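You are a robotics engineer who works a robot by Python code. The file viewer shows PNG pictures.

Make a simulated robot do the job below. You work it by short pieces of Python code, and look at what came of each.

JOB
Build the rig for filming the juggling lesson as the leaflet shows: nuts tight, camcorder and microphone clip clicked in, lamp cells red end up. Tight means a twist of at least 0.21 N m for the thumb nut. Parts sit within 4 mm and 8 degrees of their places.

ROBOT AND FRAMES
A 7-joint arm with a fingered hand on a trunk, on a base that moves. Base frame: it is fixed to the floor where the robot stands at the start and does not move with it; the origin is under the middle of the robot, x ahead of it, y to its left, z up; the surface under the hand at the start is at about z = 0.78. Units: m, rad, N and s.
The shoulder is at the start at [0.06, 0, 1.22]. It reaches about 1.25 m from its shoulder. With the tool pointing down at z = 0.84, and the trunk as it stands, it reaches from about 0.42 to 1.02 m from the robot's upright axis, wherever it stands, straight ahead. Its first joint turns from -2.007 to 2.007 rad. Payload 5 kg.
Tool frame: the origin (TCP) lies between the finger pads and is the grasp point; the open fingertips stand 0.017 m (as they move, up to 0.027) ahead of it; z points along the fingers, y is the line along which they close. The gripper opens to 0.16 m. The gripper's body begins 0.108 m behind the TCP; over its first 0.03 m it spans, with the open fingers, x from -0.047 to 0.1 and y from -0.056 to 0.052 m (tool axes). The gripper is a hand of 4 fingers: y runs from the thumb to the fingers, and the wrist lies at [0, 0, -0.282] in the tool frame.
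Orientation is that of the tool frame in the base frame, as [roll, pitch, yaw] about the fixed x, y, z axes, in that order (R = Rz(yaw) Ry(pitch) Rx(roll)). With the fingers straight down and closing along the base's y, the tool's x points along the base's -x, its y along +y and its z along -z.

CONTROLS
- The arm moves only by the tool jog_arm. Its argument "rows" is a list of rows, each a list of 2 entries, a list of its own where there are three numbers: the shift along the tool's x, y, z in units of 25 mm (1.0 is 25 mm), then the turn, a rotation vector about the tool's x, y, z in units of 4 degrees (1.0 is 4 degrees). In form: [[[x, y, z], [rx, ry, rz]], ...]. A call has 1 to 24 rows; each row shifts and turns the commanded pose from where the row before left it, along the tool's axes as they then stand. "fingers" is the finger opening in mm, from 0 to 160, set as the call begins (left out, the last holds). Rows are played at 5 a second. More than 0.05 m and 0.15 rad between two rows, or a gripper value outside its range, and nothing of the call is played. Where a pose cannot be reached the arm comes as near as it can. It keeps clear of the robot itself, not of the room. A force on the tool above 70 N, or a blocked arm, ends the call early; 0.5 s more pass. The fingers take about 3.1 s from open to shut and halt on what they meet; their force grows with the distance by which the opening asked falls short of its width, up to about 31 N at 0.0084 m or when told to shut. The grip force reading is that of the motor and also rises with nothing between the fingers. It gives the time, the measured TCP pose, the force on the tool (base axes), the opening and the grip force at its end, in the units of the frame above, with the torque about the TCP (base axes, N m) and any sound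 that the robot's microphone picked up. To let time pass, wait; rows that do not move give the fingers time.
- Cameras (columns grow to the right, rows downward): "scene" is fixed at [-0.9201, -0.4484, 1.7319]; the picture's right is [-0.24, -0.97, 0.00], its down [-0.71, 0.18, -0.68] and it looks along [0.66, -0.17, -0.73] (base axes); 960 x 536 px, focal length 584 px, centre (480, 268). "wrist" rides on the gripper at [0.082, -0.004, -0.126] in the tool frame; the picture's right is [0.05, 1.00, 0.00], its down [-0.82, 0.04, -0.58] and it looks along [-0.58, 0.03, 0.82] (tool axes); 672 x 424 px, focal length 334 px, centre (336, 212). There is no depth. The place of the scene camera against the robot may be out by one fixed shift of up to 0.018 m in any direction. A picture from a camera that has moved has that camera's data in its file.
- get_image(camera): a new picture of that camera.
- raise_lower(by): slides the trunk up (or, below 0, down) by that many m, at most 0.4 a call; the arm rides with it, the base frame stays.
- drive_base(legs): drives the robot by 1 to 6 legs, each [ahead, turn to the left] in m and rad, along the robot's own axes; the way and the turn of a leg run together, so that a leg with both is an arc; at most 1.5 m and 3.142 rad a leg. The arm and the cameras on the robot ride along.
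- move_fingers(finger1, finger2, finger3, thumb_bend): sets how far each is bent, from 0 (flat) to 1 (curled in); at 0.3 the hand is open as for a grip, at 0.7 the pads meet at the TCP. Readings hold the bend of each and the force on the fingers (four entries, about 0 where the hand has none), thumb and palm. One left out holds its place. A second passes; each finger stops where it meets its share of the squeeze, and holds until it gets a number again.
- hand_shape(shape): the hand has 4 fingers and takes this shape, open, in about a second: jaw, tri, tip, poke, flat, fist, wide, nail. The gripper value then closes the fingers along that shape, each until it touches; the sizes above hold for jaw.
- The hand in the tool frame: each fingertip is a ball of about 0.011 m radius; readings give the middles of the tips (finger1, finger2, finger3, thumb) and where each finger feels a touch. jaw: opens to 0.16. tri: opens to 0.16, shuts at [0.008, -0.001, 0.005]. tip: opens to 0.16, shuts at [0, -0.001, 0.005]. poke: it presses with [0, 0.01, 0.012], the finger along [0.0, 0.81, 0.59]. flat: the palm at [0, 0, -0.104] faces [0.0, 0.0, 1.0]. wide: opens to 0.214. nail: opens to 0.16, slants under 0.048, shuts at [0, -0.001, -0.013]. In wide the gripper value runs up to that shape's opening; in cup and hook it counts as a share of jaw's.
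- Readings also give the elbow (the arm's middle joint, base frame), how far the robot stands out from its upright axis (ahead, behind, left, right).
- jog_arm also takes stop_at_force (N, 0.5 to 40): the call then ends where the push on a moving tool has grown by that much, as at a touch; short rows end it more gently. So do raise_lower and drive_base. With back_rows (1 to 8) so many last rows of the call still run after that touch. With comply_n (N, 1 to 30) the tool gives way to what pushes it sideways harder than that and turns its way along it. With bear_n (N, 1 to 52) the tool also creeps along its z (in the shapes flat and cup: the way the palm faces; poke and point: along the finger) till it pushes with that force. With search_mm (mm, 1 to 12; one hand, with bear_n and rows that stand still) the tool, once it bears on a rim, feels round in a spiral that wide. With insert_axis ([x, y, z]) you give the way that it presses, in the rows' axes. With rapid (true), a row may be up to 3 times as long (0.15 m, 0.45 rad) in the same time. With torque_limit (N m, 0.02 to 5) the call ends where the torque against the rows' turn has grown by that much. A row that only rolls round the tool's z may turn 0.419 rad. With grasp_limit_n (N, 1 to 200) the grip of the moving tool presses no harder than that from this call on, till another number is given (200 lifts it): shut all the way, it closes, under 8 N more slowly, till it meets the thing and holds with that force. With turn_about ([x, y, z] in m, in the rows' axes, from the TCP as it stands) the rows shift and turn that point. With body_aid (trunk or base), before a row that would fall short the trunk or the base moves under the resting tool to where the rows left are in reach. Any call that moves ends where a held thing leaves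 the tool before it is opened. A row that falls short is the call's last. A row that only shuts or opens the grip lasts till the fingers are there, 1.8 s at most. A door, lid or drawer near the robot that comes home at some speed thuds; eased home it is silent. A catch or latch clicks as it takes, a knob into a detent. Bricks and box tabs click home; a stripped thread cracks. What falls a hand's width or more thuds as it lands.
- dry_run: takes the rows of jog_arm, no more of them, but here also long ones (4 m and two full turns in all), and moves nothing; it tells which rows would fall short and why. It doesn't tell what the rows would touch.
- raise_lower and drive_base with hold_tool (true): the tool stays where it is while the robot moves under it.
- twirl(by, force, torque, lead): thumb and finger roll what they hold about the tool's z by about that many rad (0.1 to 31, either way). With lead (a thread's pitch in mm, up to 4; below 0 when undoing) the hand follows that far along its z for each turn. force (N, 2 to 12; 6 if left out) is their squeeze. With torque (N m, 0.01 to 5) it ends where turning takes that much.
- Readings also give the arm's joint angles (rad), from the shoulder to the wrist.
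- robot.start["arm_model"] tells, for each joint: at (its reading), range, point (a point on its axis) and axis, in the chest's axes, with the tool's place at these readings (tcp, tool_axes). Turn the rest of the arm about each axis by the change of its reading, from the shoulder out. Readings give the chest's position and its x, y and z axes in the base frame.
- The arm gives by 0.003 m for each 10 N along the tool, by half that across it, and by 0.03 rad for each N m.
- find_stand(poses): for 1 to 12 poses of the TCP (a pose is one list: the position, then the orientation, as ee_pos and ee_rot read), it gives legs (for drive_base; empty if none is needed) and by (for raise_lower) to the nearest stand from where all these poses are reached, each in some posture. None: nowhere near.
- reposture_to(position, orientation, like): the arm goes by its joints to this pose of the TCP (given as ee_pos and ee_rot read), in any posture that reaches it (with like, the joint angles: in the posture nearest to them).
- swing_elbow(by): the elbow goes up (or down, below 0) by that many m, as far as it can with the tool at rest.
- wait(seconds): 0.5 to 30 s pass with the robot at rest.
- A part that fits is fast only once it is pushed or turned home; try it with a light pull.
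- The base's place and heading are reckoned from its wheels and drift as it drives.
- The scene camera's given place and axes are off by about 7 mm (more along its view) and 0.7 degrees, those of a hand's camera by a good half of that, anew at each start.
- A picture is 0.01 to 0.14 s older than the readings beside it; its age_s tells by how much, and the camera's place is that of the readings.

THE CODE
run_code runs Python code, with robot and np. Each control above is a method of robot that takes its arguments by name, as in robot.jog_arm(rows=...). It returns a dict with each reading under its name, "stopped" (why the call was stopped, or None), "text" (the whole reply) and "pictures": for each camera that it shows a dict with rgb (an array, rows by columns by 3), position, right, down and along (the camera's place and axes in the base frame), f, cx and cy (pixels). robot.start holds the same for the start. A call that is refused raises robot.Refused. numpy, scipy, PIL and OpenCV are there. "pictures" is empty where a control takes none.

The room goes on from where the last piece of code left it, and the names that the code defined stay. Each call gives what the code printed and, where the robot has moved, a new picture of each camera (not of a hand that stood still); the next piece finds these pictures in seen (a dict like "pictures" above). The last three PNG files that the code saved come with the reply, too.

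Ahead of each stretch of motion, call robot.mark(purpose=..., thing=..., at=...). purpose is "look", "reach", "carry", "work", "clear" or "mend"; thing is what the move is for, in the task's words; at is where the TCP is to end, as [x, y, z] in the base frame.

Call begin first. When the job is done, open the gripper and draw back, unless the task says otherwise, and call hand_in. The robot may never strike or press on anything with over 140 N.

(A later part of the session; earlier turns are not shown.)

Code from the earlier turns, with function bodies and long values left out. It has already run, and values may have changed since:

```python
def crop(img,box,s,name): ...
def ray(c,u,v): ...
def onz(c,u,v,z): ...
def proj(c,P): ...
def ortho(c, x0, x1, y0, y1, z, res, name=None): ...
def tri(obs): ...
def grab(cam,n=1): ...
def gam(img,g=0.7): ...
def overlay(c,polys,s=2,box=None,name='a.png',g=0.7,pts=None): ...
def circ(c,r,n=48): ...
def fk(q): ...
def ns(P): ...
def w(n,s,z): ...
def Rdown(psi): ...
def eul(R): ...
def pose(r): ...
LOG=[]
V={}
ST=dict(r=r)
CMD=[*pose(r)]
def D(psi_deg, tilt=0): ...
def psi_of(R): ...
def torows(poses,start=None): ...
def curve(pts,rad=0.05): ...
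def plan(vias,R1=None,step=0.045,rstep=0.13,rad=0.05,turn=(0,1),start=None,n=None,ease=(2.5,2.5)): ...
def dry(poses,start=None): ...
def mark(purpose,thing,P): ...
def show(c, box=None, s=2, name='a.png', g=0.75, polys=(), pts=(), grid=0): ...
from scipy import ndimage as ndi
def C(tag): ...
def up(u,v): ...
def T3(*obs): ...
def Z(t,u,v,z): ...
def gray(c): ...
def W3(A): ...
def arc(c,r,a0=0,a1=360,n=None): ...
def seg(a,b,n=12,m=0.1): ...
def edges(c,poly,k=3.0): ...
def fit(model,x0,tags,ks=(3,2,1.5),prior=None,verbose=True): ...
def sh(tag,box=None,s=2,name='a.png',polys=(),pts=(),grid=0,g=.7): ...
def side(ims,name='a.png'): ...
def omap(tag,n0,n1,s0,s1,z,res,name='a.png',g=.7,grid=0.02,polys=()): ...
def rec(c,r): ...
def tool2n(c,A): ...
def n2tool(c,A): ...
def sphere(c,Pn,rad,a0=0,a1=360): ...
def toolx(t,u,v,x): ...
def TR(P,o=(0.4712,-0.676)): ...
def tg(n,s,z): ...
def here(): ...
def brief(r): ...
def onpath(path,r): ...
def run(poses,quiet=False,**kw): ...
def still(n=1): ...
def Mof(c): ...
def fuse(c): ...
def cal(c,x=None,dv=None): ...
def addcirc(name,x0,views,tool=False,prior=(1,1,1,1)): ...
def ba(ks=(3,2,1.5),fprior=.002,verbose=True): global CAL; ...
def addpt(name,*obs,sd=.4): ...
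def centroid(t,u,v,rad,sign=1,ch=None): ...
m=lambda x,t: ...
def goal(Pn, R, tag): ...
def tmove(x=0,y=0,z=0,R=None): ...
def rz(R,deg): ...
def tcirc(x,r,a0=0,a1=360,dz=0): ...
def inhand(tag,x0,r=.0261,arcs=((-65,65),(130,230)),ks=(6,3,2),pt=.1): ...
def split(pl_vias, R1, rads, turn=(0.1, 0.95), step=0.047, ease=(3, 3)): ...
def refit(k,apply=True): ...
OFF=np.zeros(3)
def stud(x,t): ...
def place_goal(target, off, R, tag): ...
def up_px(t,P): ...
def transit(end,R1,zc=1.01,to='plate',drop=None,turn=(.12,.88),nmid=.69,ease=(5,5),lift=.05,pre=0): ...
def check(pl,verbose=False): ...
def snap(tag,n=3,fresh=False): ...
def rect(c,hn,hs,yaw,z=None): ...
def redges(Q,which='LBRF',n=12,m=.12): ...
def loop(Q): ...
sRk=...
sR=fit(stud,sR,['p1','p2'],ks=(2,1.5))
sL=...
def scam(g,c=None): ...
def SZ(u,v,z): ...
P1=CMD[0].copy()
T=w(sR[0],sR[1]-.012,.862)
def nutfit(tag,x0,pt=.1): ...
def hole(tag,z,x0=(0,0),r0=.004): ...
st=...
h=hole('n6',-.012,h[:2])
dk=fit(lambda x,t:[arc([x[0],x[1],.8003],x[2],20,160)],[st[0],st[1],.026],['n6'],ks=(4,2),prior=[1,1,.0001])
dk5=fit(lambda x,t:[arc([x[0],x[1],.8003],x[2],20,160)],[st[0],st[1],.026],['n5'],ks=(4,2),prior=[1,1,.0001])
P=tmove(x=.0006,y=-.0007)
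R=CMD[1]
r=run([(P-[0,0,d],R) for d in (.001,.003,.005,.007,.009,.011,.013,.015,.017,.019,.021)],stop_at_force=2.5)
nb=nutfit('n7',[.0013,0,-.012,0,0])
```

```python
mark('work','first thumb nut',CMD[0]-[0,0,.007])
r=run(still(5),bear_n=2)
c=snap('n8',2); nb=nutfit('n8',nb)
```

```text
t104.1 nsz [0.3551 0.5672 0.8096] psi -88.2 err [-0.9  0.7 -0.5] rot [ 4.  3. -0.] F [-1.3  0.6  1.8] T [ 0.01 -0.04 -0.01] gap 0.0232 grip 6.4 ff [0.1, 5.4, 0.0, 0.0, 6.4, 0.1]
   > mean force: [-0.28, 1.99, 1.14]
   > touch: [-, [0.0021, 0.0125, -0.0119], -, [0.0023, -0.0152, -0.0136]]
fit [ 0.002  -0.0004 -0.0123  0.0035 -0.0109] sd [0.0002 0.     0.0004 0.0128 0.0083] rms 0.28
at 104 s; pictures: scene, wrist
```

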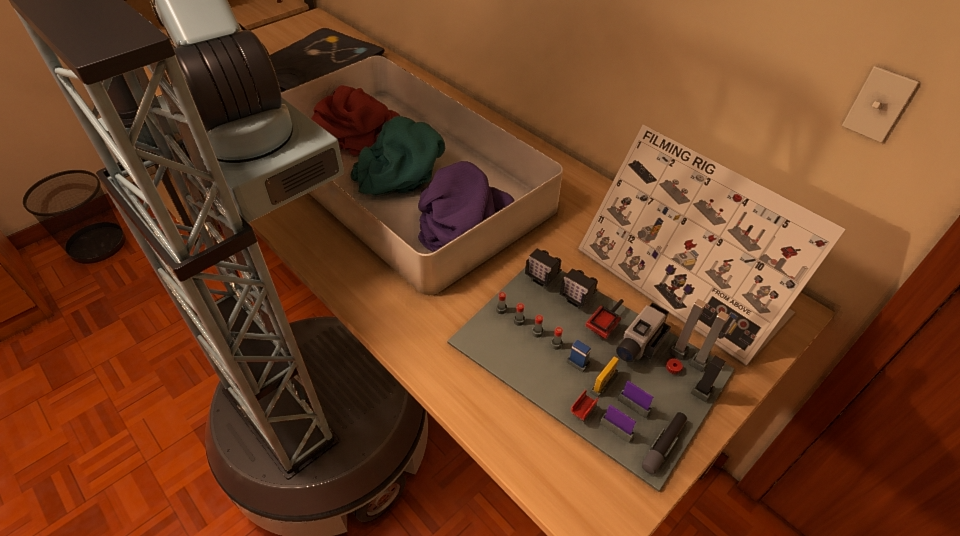

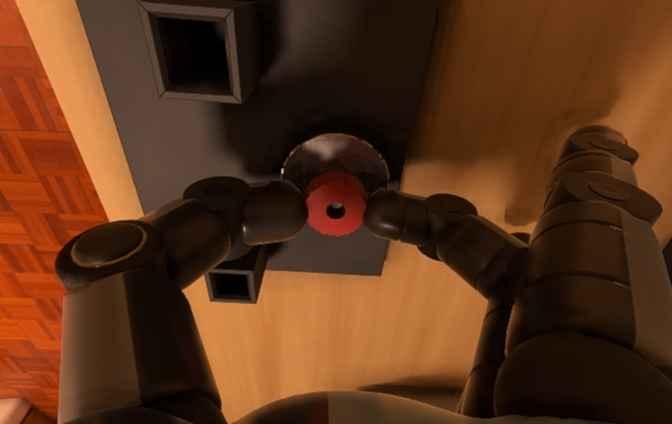

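```python
def resync(r,err,axes=(0,1,2)):
    m=ns(pose(r)[0])-np.array(err); cur=ns(CMD[0])
    for i in axes: cur[i]=m[i]
    CMD[0]=W3(cur)
resync(r,[-.001,.0007,.0006],(2,))
r=run([(tmove(x=.0018,y=-.0002),CMD[1])]*2)
z0=ns(pose(r)[0])[2]
r=robot.twirl(by=6.28,force=6,lead=1.5); ST['r']=r; brief(r); print(r['fingertips'])
CMD[0]=CMD[0]+[0,0,ns(pose(r)[0])[2]-z0]
c=snap('n9',3)
def nutw(tag,z0,xy): return fit(lambda x,t:[arc([x[0],x[1],x[2]],.0137,*a) for a in ((50,130),(230,310))]+[arc([x[0],x[1],x[2]],.004),arc([x[0],x[1],x[2]-.0107],.0137,50,130),arc([x[0],x[1],.8003],.026,30,150)],[*xy,z0],[tag],ks=(5,3,1.5))
nutw('n8',.822,(.3545,.569)); nutw('n9',.8205,(.3545,.569))
sh('n9',(260,160,420,300),4,g=.55);
```

```text
t104.8 nsz [0.3544 0.5683 0.8098] psi -88.2 err [-1.3 -0.1  0.8] rot [ 4.  3. -0.] F [-1.1 -0.9  2.3] T [0.02 0.02 0.  ] gap 0.0231 grip 5.5 ff [0.0, 5.4, 0.1, 0.0, 6.7, 0.0]
   > touch: [-, [0.0027, 0.0123, -0.0128], -, [0.0005, -0.0163, -0.0142]]
t167.9 nsz [0.3637 0.5636 0.8218] psi -151.5 err [ 8.  -4.8 12.8] rot [  26.   37. 1104.] F [17.2 -3.9  2.7] T [ 0.15  0.05 -1.18] gap 0.1572 grip 0.0 ff [0.1, 0.1, 0.0, 0.0, 17.8, 0.1]
   > mean force: [2.36, -9.72, 0.53]
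   > touch: [-, -, -, [-0.01, -0.0912, 0.0051]]
   > fingers rolled: 3.124
   > strokes: 4
[[0.03, 0.1241, -0.0153], [0.0002, 0.0904, 0.0056], [-0.0303, 0.1156, -0.0065], [0.0002, -0.0863, 0.0058]]
fit [0.3541 0.5697 0.8224] sd [0.     0.0001 0.0001] rms 0.35
fit [0.3487 0.5701 0.814 ] sd [0.0001 0.0001 0.0002] rms 0.48
at 168 s; pictures: scene, wrist, a.png
```

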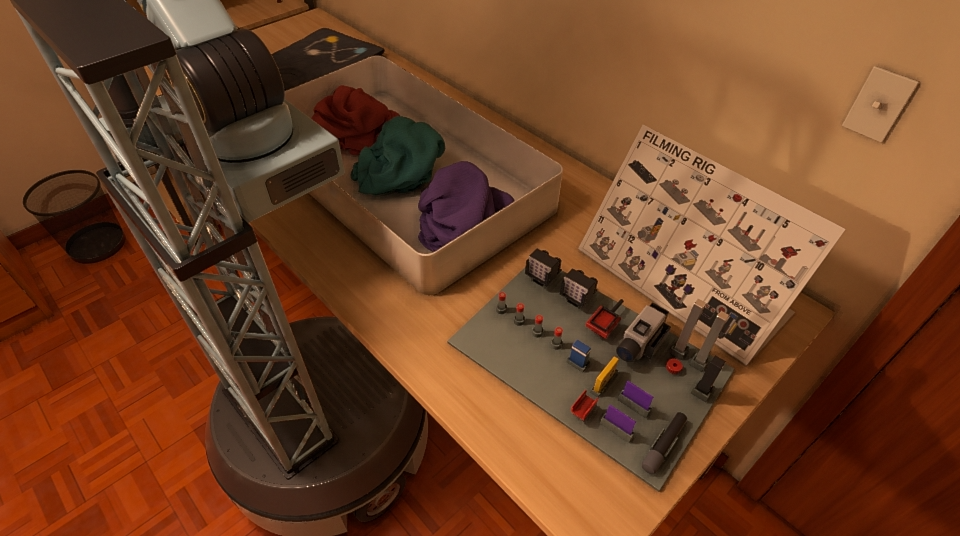

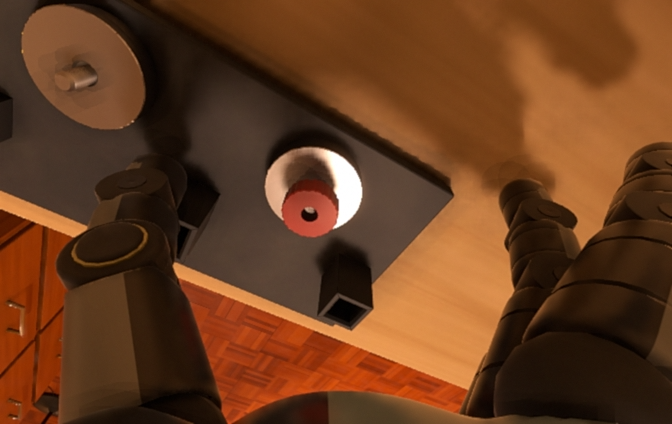

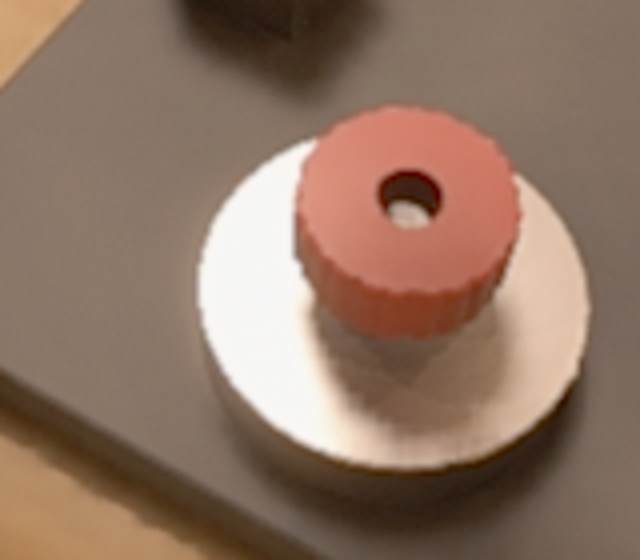

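```python
print(r['text']); print(r['stopped'])
c=C('n9'); print(ns(c['P']),psi_of(c['R']))
print('thumb',tool2n(c,[0,-.0863,.0058]),'touch',tool2n(c,[-.01,-.0912,.0051]),'f2',tool2n(c,[0,.09,.0056]))
omap('n9',.23,.45,.47,.76,.8235,.0003,g=.5,polys=[loop(rect(sRk[:3],*sRk[3:])),arc([*sR[:2],0],.004),arc([*sL,0],.004)]);
```

```text
time_s: 167.9
ee_pos: [0.6689, -0.0495, 0.8218]
ee_rot: [-3.104, -0.018, -0.575]
contact_force: [4.8, -17.0, 2.7]
mean force: [2.36, -9.72, 0.53]
wrist_torque: [0.12, -0.11, -1.18]
finger_gap: 0.1572
grip_force: 0.0
shape: nail
bend: [0.02, 0.3, 0.08, 0.31]
finger forces: [0.1, 0.1, 0.0, 0.0, 17.8, 0.1]
fingertips: [[0.03, 0.1241, -0.0153], [0.0002, 0.0904, 0.0056], [-0.0303, 0.1156, -0.0065], [0.0002, -0.0863, 0.0058]]
touch: [-, -, -, [-0.01, -0.0912, 0.0051]]
joint angles: [-1.564, 0.918, -0.295, 1.799, 0.559, 0.466, 2.004]
elbow: [0.4017, -0.0566, 1.4887]
trunk travel left (down, up): [-0.575, 0.415]
robot x, y, heading: [0.0049, -0.2057, -1.027]
stands out: [0.31, 0.31, 0.747, 0.35]
chest position: [0.0046, -0.2077, 1.219]
chest axes: [[0.5197, -0.8544, -0.0008], [0.8544, 0.5197, -0.0001], [0.0005, -0.0006, 1.0]]
fingers rolled: 3.124
strokes: 4
None
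[0.3637 0.564  0.8224] -151.55600049756322
thumb [0.3226 0.6401 0.8198] touch [0.3115 0.6396 0.8205] f2 [0.4066 0.4852 0.8134]
at 168 s; pictures: a.png
```

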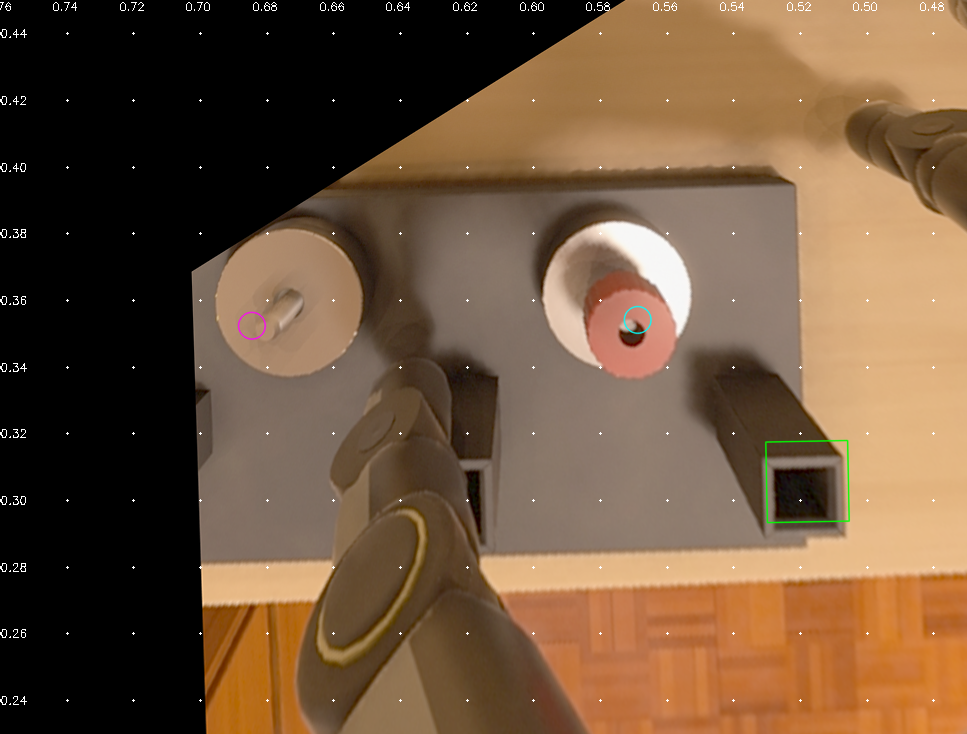

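```python
CMD[:]=pose(r)
mark('mend','thumb off the socket',CMD[0]+[0,0,.025])
R=rz(CMD[1],-5); P=CMD[0]+w(.001,0,.001)
r=run([(CMD[0],rz(CMD[1],-2.5)),(P,R),(P,R)])
if np.linalg.norm(r['contact_force'])<5:
    r=run([(P+[0,0,d],R) for d in (.006,.016,.026)])
c=snap('n10',3)
omap('n10',.23,.45,.47,.76,.8235,.0004,g=.5,polys=[loop(rect(sRk[:3],*sRk[3:])),arc([*sR[:2],0],.004),arc([*sL,0],.004)]);
```

```text
t169.0 nsz [0.3565 0.566  0.8229] psi -154.6 err [-8.1  2.4  0.1] rot [  1.  -5. -34.] F [1.5 1.  1.3] T [ 0.01  0.08 -0.07] gap 0.1596 grip 0.1 ff [0.0, 0.0, 0.1, 0.0, 1.7, 0.0]
   > touch: [-, -, -, [-0.0074, -0.0869, -0.0002]]
t170.1 nsz [0.3564 0.5665 0.8477] psi -154.4 err [-8.3  2.9 -1.1] rot [  1.  -6. -37.] F [-0.  -0.2  0.2] T [-0.04  0.02 -0.01] gap 0.1596 grip 0.1 ff [0.1, 0.1, 0.1, 0.1, 0.0, 0.1]
at 170 s; pictures: scene, wrist, a.png
```

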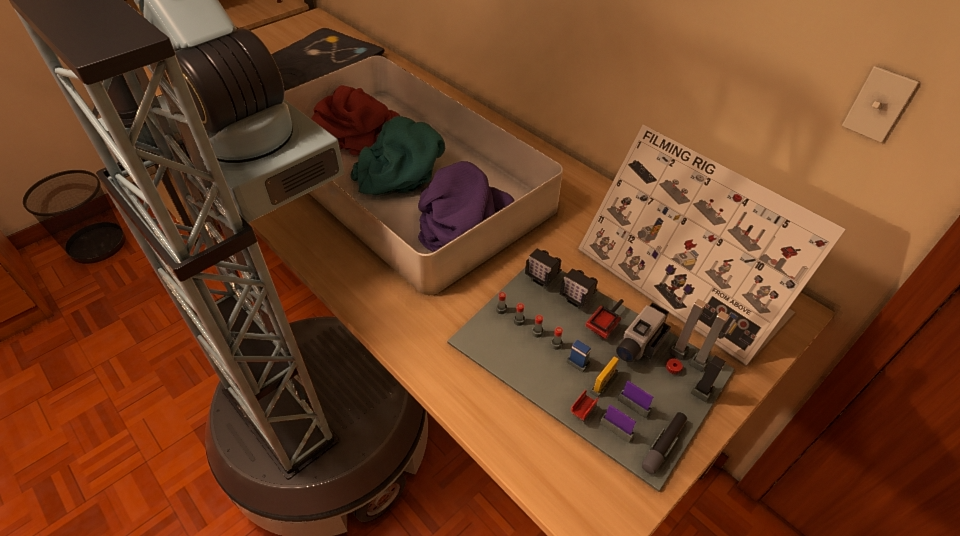

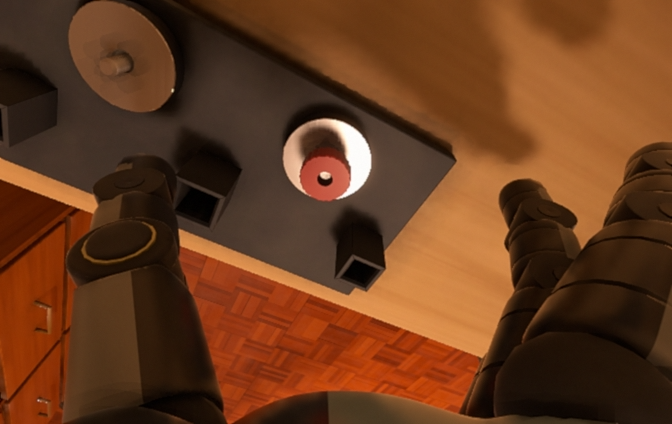

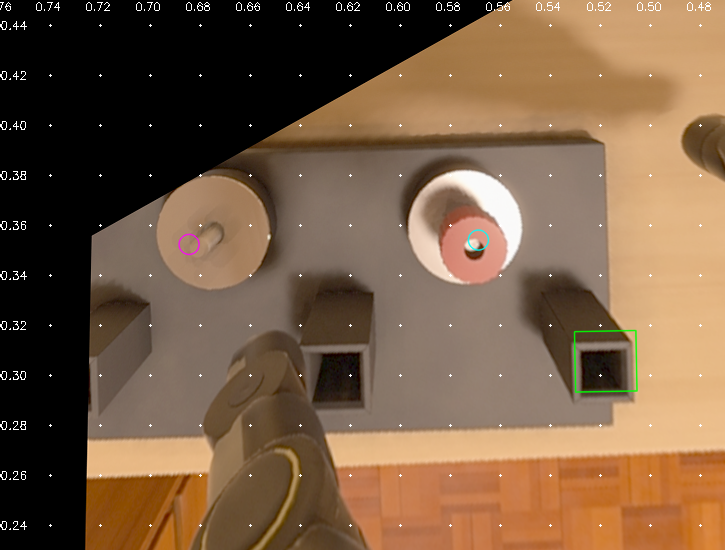

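```python
def line(tag,z,n0,s0,s1,yaw=0):
    sm=(s0+s1)/2
    return fit(lambda x,t:[seg([x[0]-x[1]*(s0-sm),s0,z],[x[0]-x[1]*(s1-sm),s1,z],30,0)],[n0,yaw],[tag],ks=(10,5,2))
for t,(s0,s1) in dict(p1=(.50,.60),p2=(.52,.61),n5=(.56,.63),p5=(.62,.72),n9=(.45,.56),n10=(.45,.58)).items():
    print(t,'table edge',end=' '); line(t,.783,.234,s0,s1)
for t,(s0,s1) in dict(p1=(.51,.59),p2=(.52,.61),n5=(.56,.63),p5=(.62,.72),n9=(.54,.59),n10=(.54,.60)).items():
    print(t,'plate edge',end=' '); line(t,.7895,.249,s0,s1)
def nutw(tag,z0,xy,a=0): return fit(lambda x,t:[arc([x[0],x[1],x[2]],.0137,a+130,a+230),arc([x[0],x[1],x[2]],.004),arc([x[0],x[1],x[2]-.0107],.0137,a-40,a+40),arc([x[0],x[1],.8003],.026,a-70,a+70)],[*xy,z0],[tag],ks=(5,3,1.5))
nutw('n8',.822,(.3545,.569),90); xa=nutw('n9',.821,(.35,.57),28); xb=nutw('n10',.821,(.35,.57),26)
sh('n10',(xb,50),5,g=.55,polys=[arc(xb,.0137),arc([*xb[:2],.8003],.026)]);
```

```text
p1 table edge fit [ 0.2358 -0.2527] sd [0.0003 0.0066] rms 0.73
p2 table edge fit [0.2353 0.0543] sd [0.0004 0.0128] rms 0.03
n5 table edge fit [0.2399 0.016 ] sd [0.0001 0.0081] rms 0.23
p5 table edge fit [0.2405 0.0223] sd [0.0002 0.0056] rms 0.36
n9 table edge fit [ 0.233  -0.1179] sd [0.0003 0.0065] rms 1.08
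n10 table edge fit [ 0.2324 -0.1144] sd [0.0003 0.0058] rms 0.93
p1 plate edge fit [0.2498 0.0218] sd [0.0001 0.0026] rms 0.06
p2 plate edge fit [0.2495 0.0217] sd [0.    0.002] rms 0.05
n5 plate edge fit [0.2473 0.0222] sd [0.     0.0025] rms 0.04
p5 plate edge fit [0.2475 0.02  ] sd [0.     0.0018] rms 0.06
n9 plate edge fit [0.2448 0.027 ] sd [0.0001 0.0052] rms 0.06
n10 plate edge fit [0.2447 0.0268] sd [0.0001 0.0045] rms 0.06
fit [0.3541 0.5697 0.8225] sd [0.     0.0001 0.0001] rms 0.38
fit [0.3485 0.57   0.821 ] sd [0.0001 0.     0.0001] rms 0.31
fit [0.349  0.5701 0.8211] sd [0.0001 0.0001 0.0002] rms 0.43
at 170 s; pictures: a.png
```

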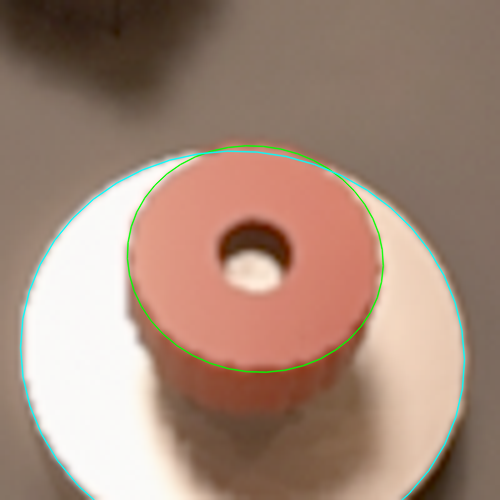

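```python
def findedge(tag,z,n0,n1,s0,s1):
    im=omap(tag,n0,n1,s0,s1,z,.0004,None,grid=0).astype(float); g=np.linalg.norm(ndi.gaussian_filter1d(ndi.uniform_filter1d(im,25,axis=1),2,axis=0,order=1),axis=2)
    i=g.argmax(0); n=n1-i*.0004; s=s1-np.arange(len(i))*.0004; k=np.polyfit(s-.57,n,1); return np.round(k[::-1],4),np.std(n-np.polyval(k,s-.57)).round(4)
for t,(s0,s1) in dict(p1=(.47,.60),p2=(.53,.61),n5=(.56,.63),p5=(.64,.72),n9=(.45,.56),n10=(.45,.58)).items(): print(t,findedge(t,.783,.205,.237,s0,s1))
side([omap(t,.19,.42,.46,.66,.783,.0005,None,g=.5) for t in ('p1','n5','n10')])
```

```text
p1 (array([ 0.2211, -0.0437]), np.float64(0.0001))
p2 (array([0.2218, 0.0101]), np.float64(0.0031))
n5 (array([0.2178, 0.0828]), np.float64(0.0046))
p5 (array([0.2149, 0.0197]), np.float64(0.0038))
n9 (array([ 0.2234, -0.0429]), np.float64(0.0001))
n10 (array([ 0.2225, -0.0421]), np.float64(0.0001))
at 170 s; pictures: a.png
```

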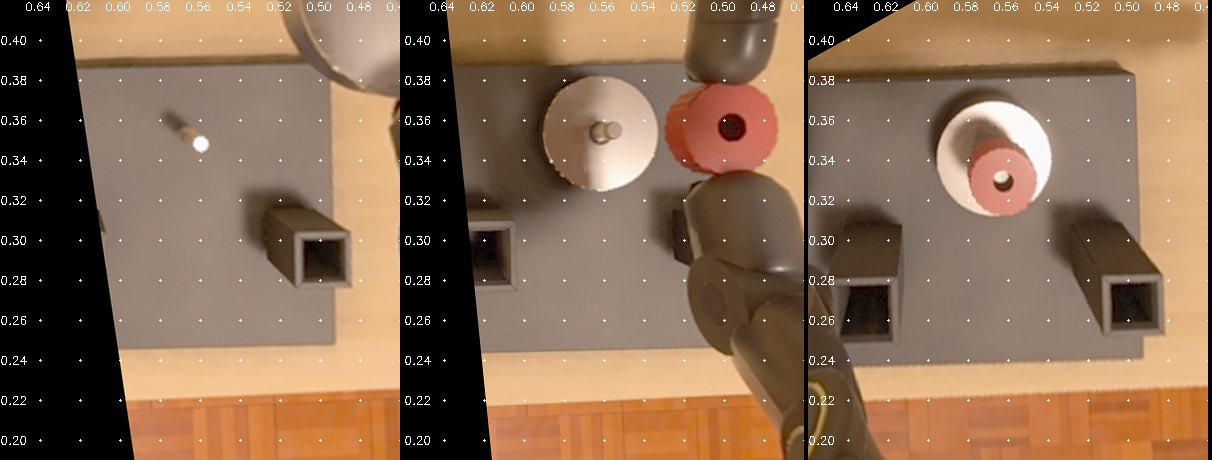

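```python
k=C('n10'); CMD[:]=[k['P'],k['R']]; V['n10']['cmd']=tuple(CMD)
NX=xb.copy()
T=w(NX[0],NX[1],.845)
mark('mend','first thumb nut',T)
r=robot.hand_shape(shape='tip'); ST['r']=r
r=run(plan([T],D(-35),rstep=.149,ease=(1.5,2)),fingers=35); print(r['fingertips'],r['joint angles'])
c=snap('n11',3); xa=nutw('n11',.821,NX[:2],145); print(n2tool(C('n11'),xa))
sh('n11',(180,150,520,330),3,g=.55,polys=[arc(xa,.0137)]);
print('thumb joint',toolx('n11',0,0,.012))
```

```text
t174.6 nsz [0.3489 0.5693 0.8454] psi -35.0 err [-0.1 -0.7  0.4] rot [-1. -8.  0.] F [-0.1 -0.2 -0.8] T [-0.   -0.02 -0.04] gap 0.035 grip 0.1 ff [0.0, 0.0, 0.0, 0.1, 0.0, 0.0]
[[0.0297, 0.1251, -0.0151], [0.0005, 0.0273, 0.0056], [-0.0314, 0.1257, -0.015], [0.0004, -0.0306, 0.004]] [-1.29, 0.873, 0.105, 1.766, -0.175, 0.515, 0.599]
fit [0.3502 0.5711 0.8215] sd [0.0001 0.0001 0.0002] rms 0.39
[0.0003 0.0023 0.0242]
thumb joint [ 0.012   0.0694 -0.0975]
at 175 s; pictures: scene, wrist, a.png
```

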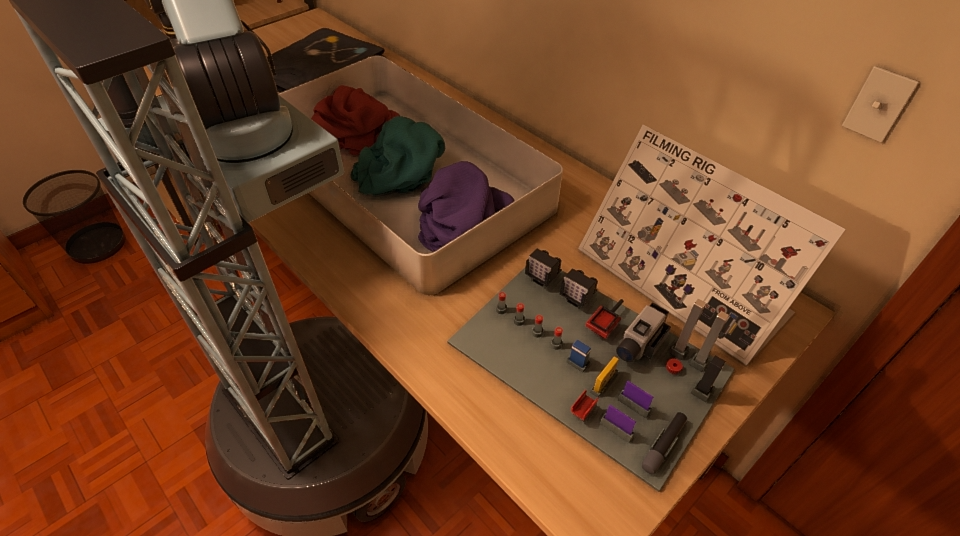

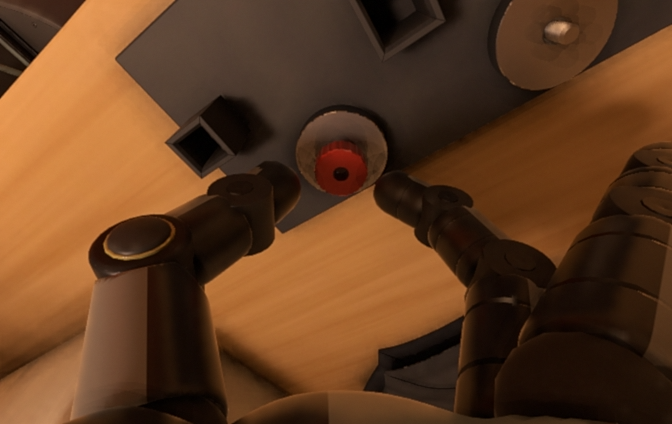

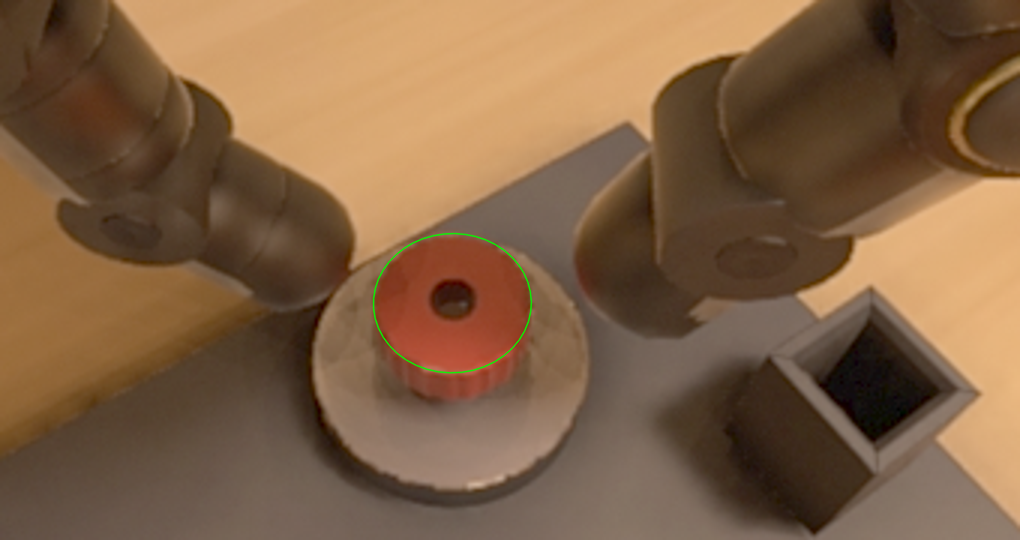

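```python
def spin(deg,step=20,dz=0,pre=0):
    N=max(2,int(np.ceil(abs(deg)/step+1.2))); k=np.arange(N)+.5; v=np.minimum(1,np.minimum((k+.25)/1.6,(N-k+.25)/1.6)); u=np.cumsum(v)/v.sum()
    P=CMD[0]+[0,0,dz]
    return [(P,CMD[1])]*pre+[(P,rz(CMD[1],deg*a)) for a in u]
P,R=goal([.3498,.5707,.8238],D(-35),'n11')
mark('work','first thumb nut',P)
r=run(plan([P],R,step=.012,ease=(1,2)))
r=run(spin(-138,pre=1),fingers=0,grasp_limit_n=7,torque_limit=.12); print(r['joint angles'],r['fingertips'])
c=snap('n12',3); xa=nutw('n12',.820,xa[:2],7); print(n2tool(C('n12'),xa))
sh('n12',(200,150,480,330),3,g=.55);
```

```text
t175.5 nsz [0.3515 0.5702 0.8229] psi -35.2 err [ 1.7 -1.4 -0.2] rot [ 1. -5.  4.] F [ 0.7 -0.4  0.6] T [-0.01 -0.   -0.03] gap 0.035 grip 0.1 ff [0.0, 0.1, 0.0, 0.0, 0.1, 0.0]
t178.4 nsz [0.3499 0.5722 0.8237] psi -173.5 err [0.1 0.6 0.6] rot [-2.  2.  9.] F [-3.9  0.4  1.3] T [-0.03  0.01  0.02] gap 0.0232 grip 7.2 ff [0.0, 6.1, 0.1, 0.0, 6.8, 0.0]
   > touch: [-, [0.0002, 0.0133, 0.0062], -, [-0.0002, -0.0143, 0.0045]]
[-1.693, 0.963, -0.438, 1.754, 0.668, 0.576, 2.353] [[0.0303, 0.095, 0.0051], [0.0, 0.0228, 0.0061], [-0.0304, 0.0944, 0.006], [-0.0003, -0.0237, 0.004]]
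fit [0.3481 0.5711 0.8216] sd [0.0001 0.     0.0001] rms 0.31
[-0.0009  0.0007  0.0024]
at 178 s; pictures: scene, wrist, a.png
```

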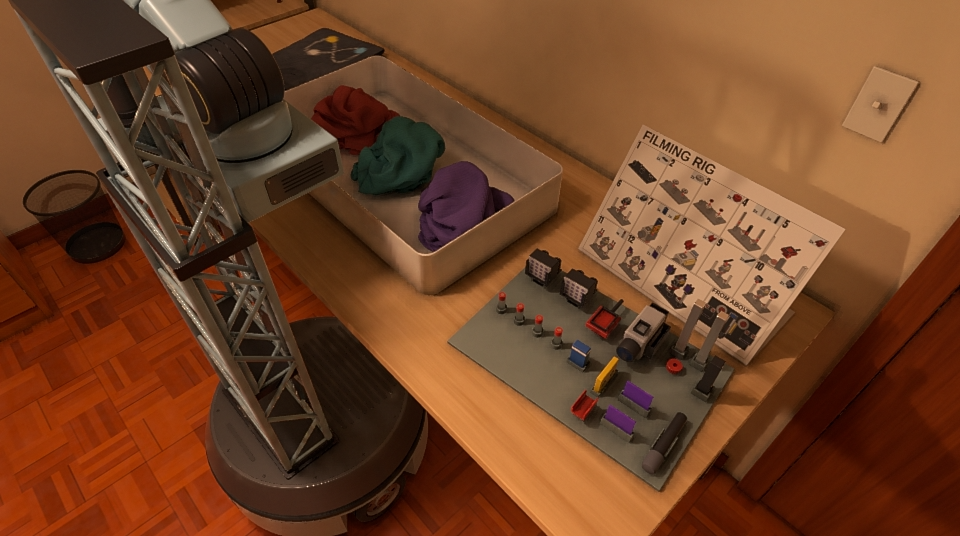

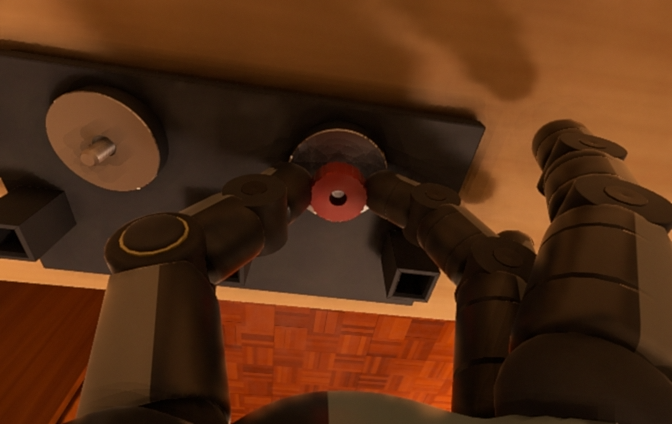

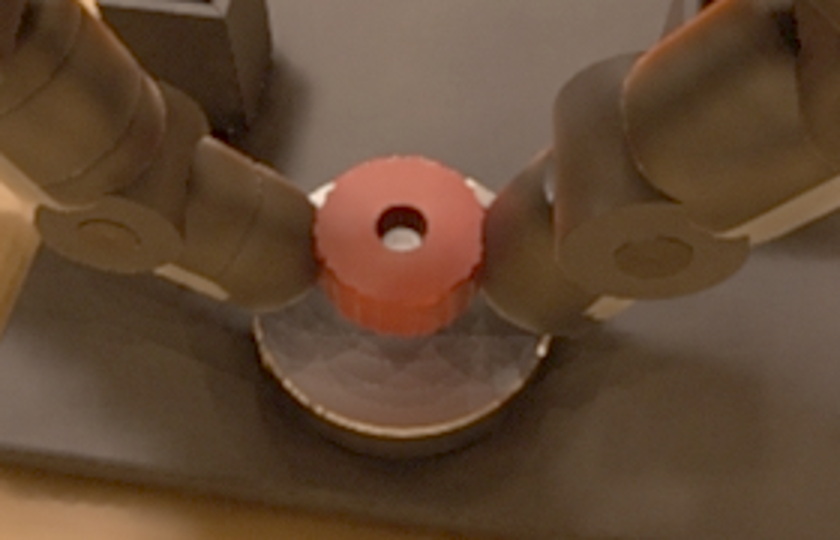

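```python
def gauge(tag,x,a,d0=.005):
    m=lambda x,t:[arc(x[:3],.004),arc([x[0],x[1],x[2]-x[3]],.0033,a+135,a+225)]
    y=fit(m,[*x[:3],d0],[tag],ks=(2,1.5,1),prior=[.01,.01,.00001,.01],verbose=False); print(tag,'stud top below nut top %.1f mm'%(y[3]*1e3))
    return sh(tag,(y[:3],14),9,None,m(y,0),g=.55)
side([gauge('n8',[.3541,.5697,.8225],92,.006),gauge('n9',[.3485,.57,.821],28,.005),gauge('n10',[.349,.5701,.8211],26,.005),gauge('n12',xa,7,.004)])
```

```text
n8 stud top below nut top 6.9 mm
n9 stud top below nut top 6.0 mm
n10 stud top below nut top 5.5 mm
n12 stud top below nut top 5.5 mm
at 178 s; pictures: a.png
```

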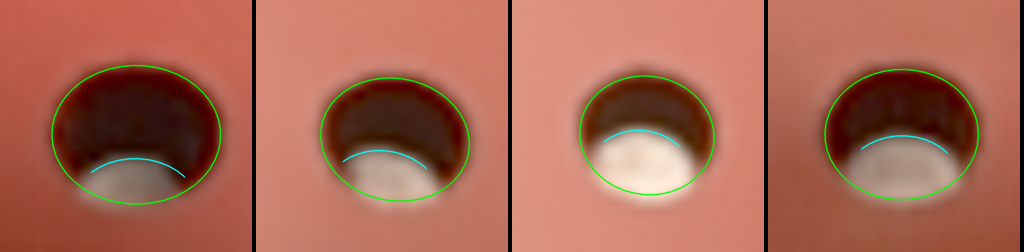

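```python
def depth(tag,x0,d0):
    a=psi_of(C(tag)['R'])+180
    x=fit(lambda x,t:[arc([x[0],x[1],x0[2]],.004)],x0[:2],[tag],ks=(5,3,1.5),verbose=False)
    m=lambda y,t:[arc([x[0],x[1],x0[2]-y[0]],.0033,a+135,a+225)]
    y=fit(m,[d0],[tag],ks=(2,1.5,1),verbose=False); return np.r_[x,x0[2]],y[0]
def stroke(tag,dn=0,ds=0,dz=0,back=138,fwd=138,tl=.12,g=7):
    P=CMD[0]+w(dn,ds,dz); CMD0=CMD[0].copy()
    pl=[(P,R_) for _,R_ in spin(back,step=23,pre=1)]
    r=run(pl,quiet=True,fingers=35)
    if r['stopped']: return r
    f0=r['wrist_torque'][2]
    r=run(spin(-fwd,step=22,pre=1),quiet=True,fingers=0,grasp_limit_n=g,torque_limit=tl)
    print(tag,'t%.0f'%r['time_s'],ns(pose(r)[0]),'psi %.0f'%psi_of(pose(r)[1]),'F',np.round(ns(np.array(r['contact_force'])),1),'Tz',r['wrist_torque'][2],'gap',r['finger_gap'],'ff',r['finger forces'][:5])
    return r
dp=.0055; NZ=.8155
for i in range(3):
    r=stroke('s%d'%i,dn=-.0012 if i==0 else 0,dz=-.0005)
    snap('ns',2); xh,dp=depth('ns',np.array([.3485,.571,NZ+dp]),dp-.0005); print('   depth %.2f'%(dp*1e3),xh)
    if r['stopped'] or np.hypot(*r['contact_force'][:2])>6: break
sh('ns',(260,170,420,290),4,g=.55);
```

```text
s0 t183 [0.3488 0.5726 0.8222] psi -173 F [ 2.1  1.3 -0.7] Tz -0.01 gap 0.0217 ff [0.0, 6.9, 0.0, 0.0, 7.1]
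   depth 5.04 [0.3499 0.5705 0.821 ]
s1 t190 [0.3484 0.5715 0.8231] psi -173 F [ 2.4  0.2 -0.7] Tz 0.06 gap 0.0243 ff [0.0, 5.6, 0.0, 0.1, 4.9]
   depth 4.62 [0.3483 0.5709 0.8205]
s2 t196 [0.3487 0.5711 0.8219] psi -173 F [ 1.7 -1.4  2.5] Tz 0.05 gap 0.0265 ff [0.0, 8.6, 0.0, 0.1, 4.8]
   depth 4.16 [0.3486 0.5702 0.8201]
at 196 s; pictures: scene, wrist, a.png
```

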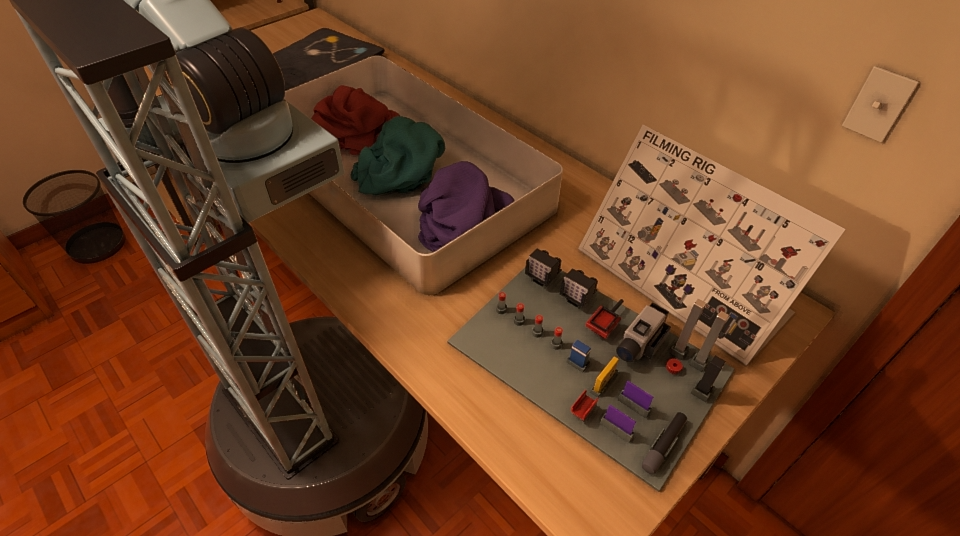

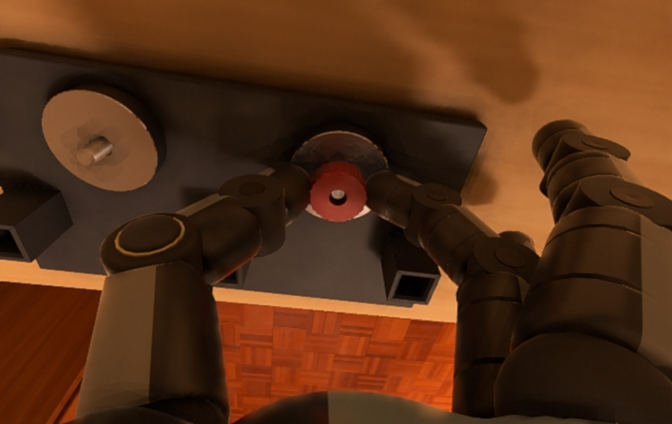

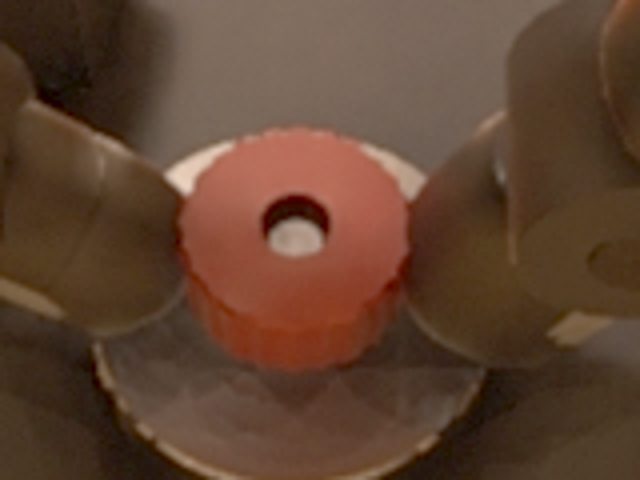

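```python
print([l for l in ST['r']['text'].split('\n') if l.startswith(('touch','fingertips'))],ns(CMD[0]))
for i in range(3,7):
    r=stroke('s%d'%i,dn=.0005 if i==3 else 0,dz=.0006 if i==3 else 0)
    print('   ',[l for l in r['text'].split('\n') if l.startswith(('touch','sound'))])
    snap('ns',2); xh,dp=depth('ns',np.array([.3485,.571,NZ+dp]),dp-.00045); print('    depth %.2f'%(dp*1e3),xh)
    if r['stopped'] or np.hypot(*r['contact_force'][:2])>6 or r['finger_gap']<.018: break
sh('ns',(260,170,420,290),4,g=.55);
```

```text
['fingertips: [[0.03, 0.0948, 0.0034], [0.0002, 0.0216, 0.0046], [-0.0299, 0.0947, 0.0036], [0.0004, -0.0252, 0.0032]]', 'touch: [-, [-0.0022, 0.015, 0.0089], -, [0.0008, -0.0144, 0.0031]]'] [0.3486 0.5716 0.8216]
s3 t202 [0.3495 0.5705 0.8213] psi -173 F [ 0.1 -1.9  1.3] Tz 0.02 gap 0.0248 ff [0.0, 6.8, 0.0, 0.1, 4.6]
    ['touch: [-, [-0.0001, 0.0143, 0.0071], -, [0.0002, -0.0126, 0.0032]]']
    depth 3.64 [0.3496 0.5701 0.8197]
s4 t212 [0.3471 0.571  0.8235] psi -173 F [-1.1  1.5 -0.6] Tz 0.04 gap 0.0246 ff [0.1, 4.6, 0.0, 0.0, 6.2]
    ['touch: [-, [0.0008, 0.0141, 0.0064], -, [0.0, -0.0144, 0.004]]']
    depth 3.19 [0.3482 0.5702 0.8191]
s5 t218 [0.3496 0.5709 0.8226] psi -173 F [-0.3 -0.9  0. ] Tz 0.05 gap 0.0244 ff [0.1, 5.7, 0.0, 0.0, 5.3]
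    ['touch: [-, [0.0003, 0.0144, 0.0061], -, [0.0001, -0.0132, 0.0038]]']
    depth 2.84 [0.3486 0.5694 0.8187]
s6 t224 [0.3491 0.5711 0.822 ] psi -173 F [-0.2  0.8  0. ] Tz 0.03 gap 0.0245 ff [0.1, 4.7, 0.1, 0.1, 5.9]
    ['touch: [-, [0.001, 0.0143, 0.0054], -, [-0.0011, -0.013, 0.0044]]']
    depth 2.27 [0.349  0.5694 0.8183]
at 224 s; pictures: scene, wrist, a.png
```

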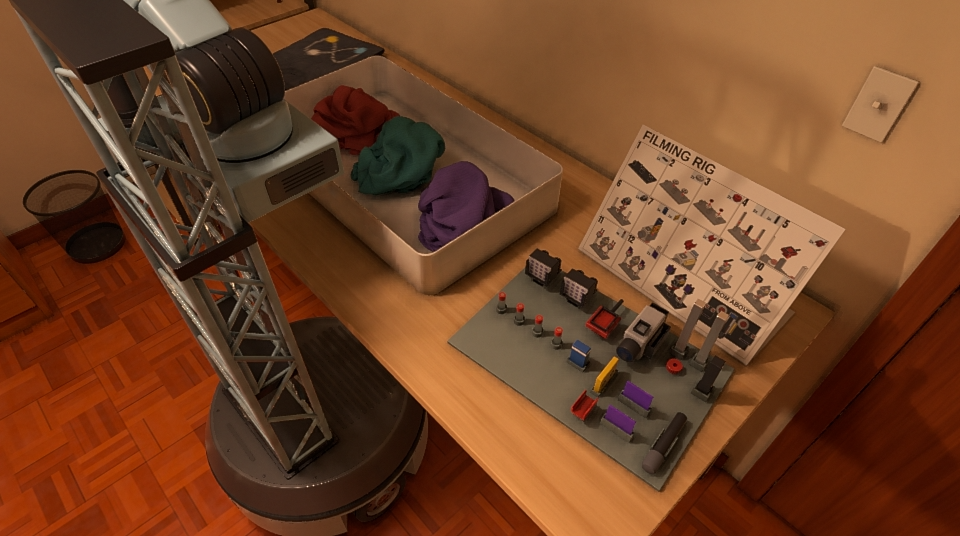

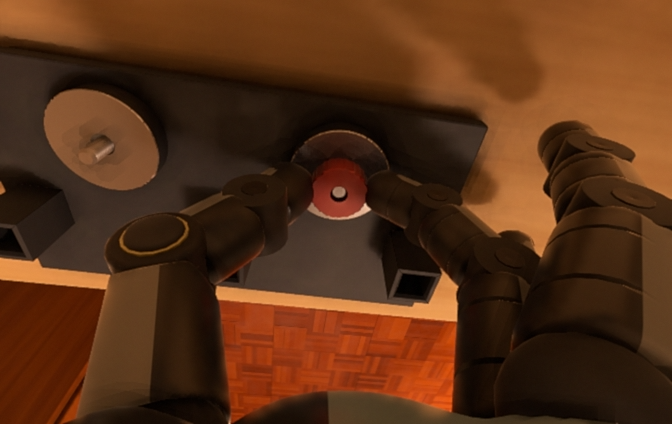

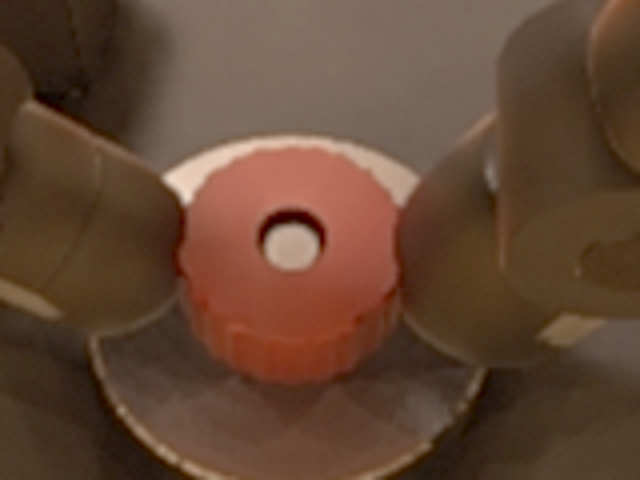

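```python
for i in range(7,14):
    r=stroke('s%d'%i,tl=.10)
    print('   ',[l for l in r['text'].split('\n') if l.startswith(('touch','sound'))])
    d0=dp; snap('ns',2); xh,dp=depth('ns',np.array([.3485,.570,NZ+dp]),dp-.00045); print('    depth %.2f'%(dp*1e3),xh)
    if r['stopped'] or np.hypot(*r['contact_force'][:2])>6 or r['finger_gap']<.019 or r['wrist_torque'][2]>.095: break
sh('ns',(260,170,420,290),4,g=.55);
```

```text
s7 t230 [0.3493 0.5709 0.8231] psi -173 F [-0.   0.6  0. ] Tz 0.03 gap 0.026 ff [0.1, 4.7, 0.1, 0.0, 5.4]
    ['touch: [-, [-0.0001, 0.0142, 0.0047], -, [0.0007, -0.0137, 0.0036]]']
    depth 1.87 [0.3482 0.5702 0.8178]
t236.4 nsz [0.3512 0.5708 0.8231] psi -172.9 err [ 2.1 -0.8  0.9] rot [-2. -0. -1.] F [ 1.3 -1.3  1.3] T [-0.01  0.    0.08] gap 0.0235 grip 7.0 ff [0.1, 6.9, 0.0, 0.0, 5.6, 0.0]
   > touch: [-, [-0.002, 0.014, 0.0063], -, [0.0013, -0.0128, 0.0042]]
   > stopped in row 9: the torque grew by the amount asked; the commanded pose is now the measured one
s8 t236 [0.3512 0.5708 0.8231] psi -173 F [ 1.3 -1.3  1.3] Tz 0.08 gap 0.0235 ff [0.1, 6.9, 0.0, 0.0, 5.6]
    ['touch: [-, [-0.002, 0.014, 0.0063], -, [0.0013, -0.0128, 0.0042]]']
    depth 1.50 [0.3493 0.5702 0.8174]
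at 236 s; pictures: scene, wrist, a.png
```

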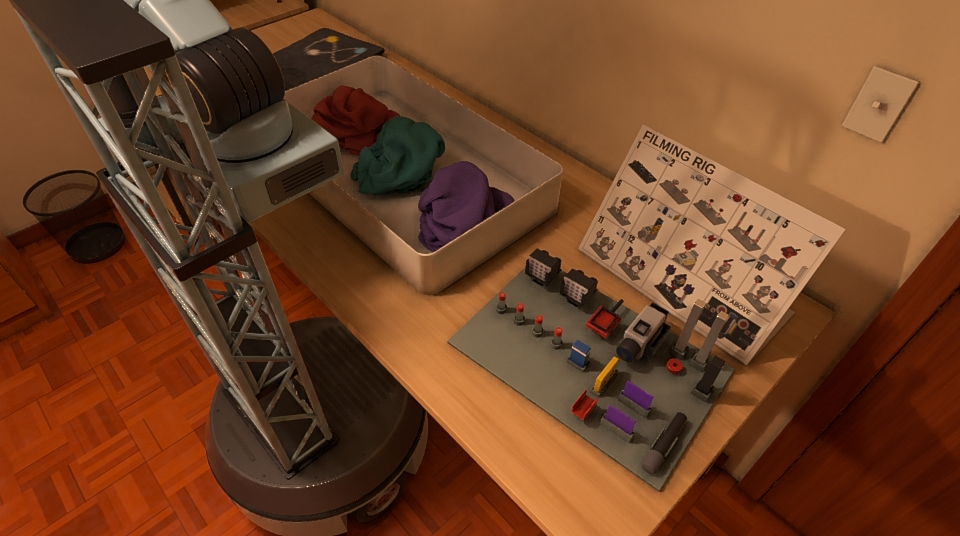

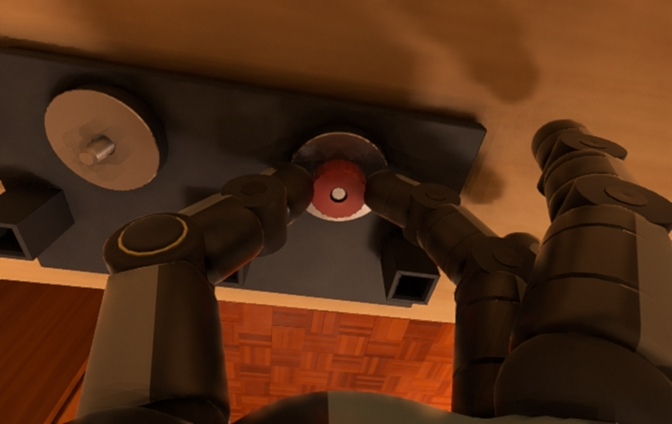

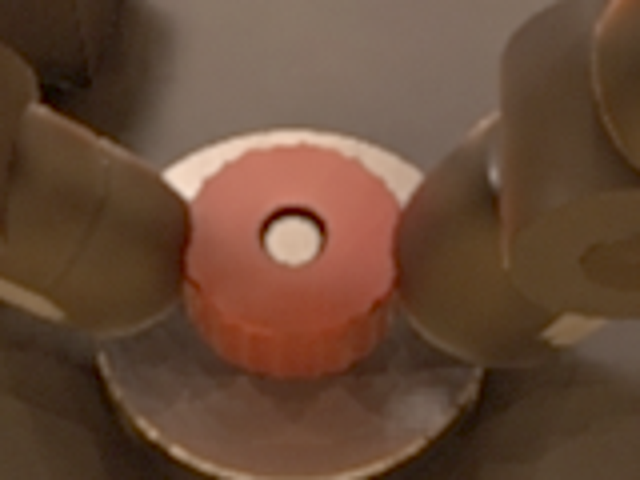

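```python
def run(poses,quiet=False,**kw):
    for i in range(0,len(poses),24):
        ch=poses[i:i+24]; st=tuple(CMD); e0=ST.get('err',np.zeros(3))
        r=robot.jog_arm(rows=torows(ch),**kw); ST['r']=r
        CMD[:]=ch[-1]
        if r['stopped']:
            if 'now the measured' in r['text']: CMD[:]=pose(r)
            else:
                global OFF
                OFF=e0; CMD[:]=onpath([st]+ch,r)
        elif 'bear_n' in kw: 
            z=CMD[1][:,2]; CMD[0]=CMD[0]+z*((pose(r)[0]-W3(e0)-CMD[0])@z+.0003*kw['bear_n'])
            if 'search_mm' in kw: d=pose(r)[0]-W3(e0)-CMD[0]; CMD[0]=CMD[0]+d-z*(d@z)
        elif np.linalg.norm(r['contact_force'])<2.5: ST['err']=ns(pose(r)[0]-CMD[0])
        LOG.append((tuple(CMD),{k:v for k,v in r.items() if k!='pictures'}))
        if not quiet or r['stopped']: brief(r)
        if r['stopped']: break
    return r
ST['err']=np.zeros(3); CMD[:]=pose(ST['r'])
P=w(.3493,.5709,.8225)
r=run([(P,CMD[1])]+[(P,R_) for _,R_ in spin(113,step=23)],fingers=35)
snap('nq',2); xh,_=depth('nq',np.array([.3485,.570,.817]),dp); e=n2tool(C('nq'),xh); print(e)
P=tmove(x=e[0]*.7,y=e[1]*.7)
r=run([(P,CMD[1])]*2+still(0),fingers=0,grasp_limit_n=18)
r=run([(P,rz(CMD[1],-3*k)) for k in range(1,21)],torque_limit=.27); print(r['fingertips'])
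snap('ns',2); xh,dp=depth('ns',np.array([.3485,.570,NZ+dp]),dp-.0001); print('    depth %.2f'%(dp*1e3),xh)
sh('ns',(260,170,420,290),4,g=.55);
```

```text
t238.4 nsz [0.3465 0.5702 0.8216] psi -59.9 err [-2.8 -0.7 -0.9] rot [-2.  4. -1.] F [ 0.1 -0.4  0. ] T [-0.   -0.04 -0.03] gap 0.0362 grip 0.1 ff [0.0, 0.0, 0.1, 0.1, 0.1, 0.0]
[-0.0011  0.0022  0.0045]
t239.3 nsz [0.3499 0.5715 0.8212] psi -60.1 err [-1.1  0.5 -1.3] rot [-2.  3.  3.] F [ 0.1  1.1 -0.5] T [ 0.04 -0.03 -0.02] gap 0.0281 grip 18.1 ff [0.0, 6.5, 0.0, 0.1, 6.0, 0.1]
   > touch: [-, [0.0038, 0.0237, 0.0176], -, [0.0017, -0.0158, 0.0039]]
t240.4 nsz [0.3485 0.5714 0.8212] psi -62.9 err [0. 0. 0.] rot [0. 0. 0.] F [-1.7 -0.3  0.2] T [ 0.07 -0.15  0.12] gap 0.0266 grip 17.5 ff [0.1, 15.1, 0.0, 0.0, 16.5, 0.1]
   > touch: [-, [-0.0055, 0.0247, 0.0187], -, [0.0001, -0.0145, 0.0049]]
   > stopped in row 3: the torque grew by the amount asked; the commanded pose is now the measured one
[[0.0301, 0.0946, 0.0048], [0.0003, 0.025, 0.0065], [-0.03, 0.1086, -0.0014], [-0.0002, -0.0235, 0.0043]]
    depth 2.00 [0.3495 0.5705 0.817 ]
at 240 s; pictures: scene, wrist, a.png
```

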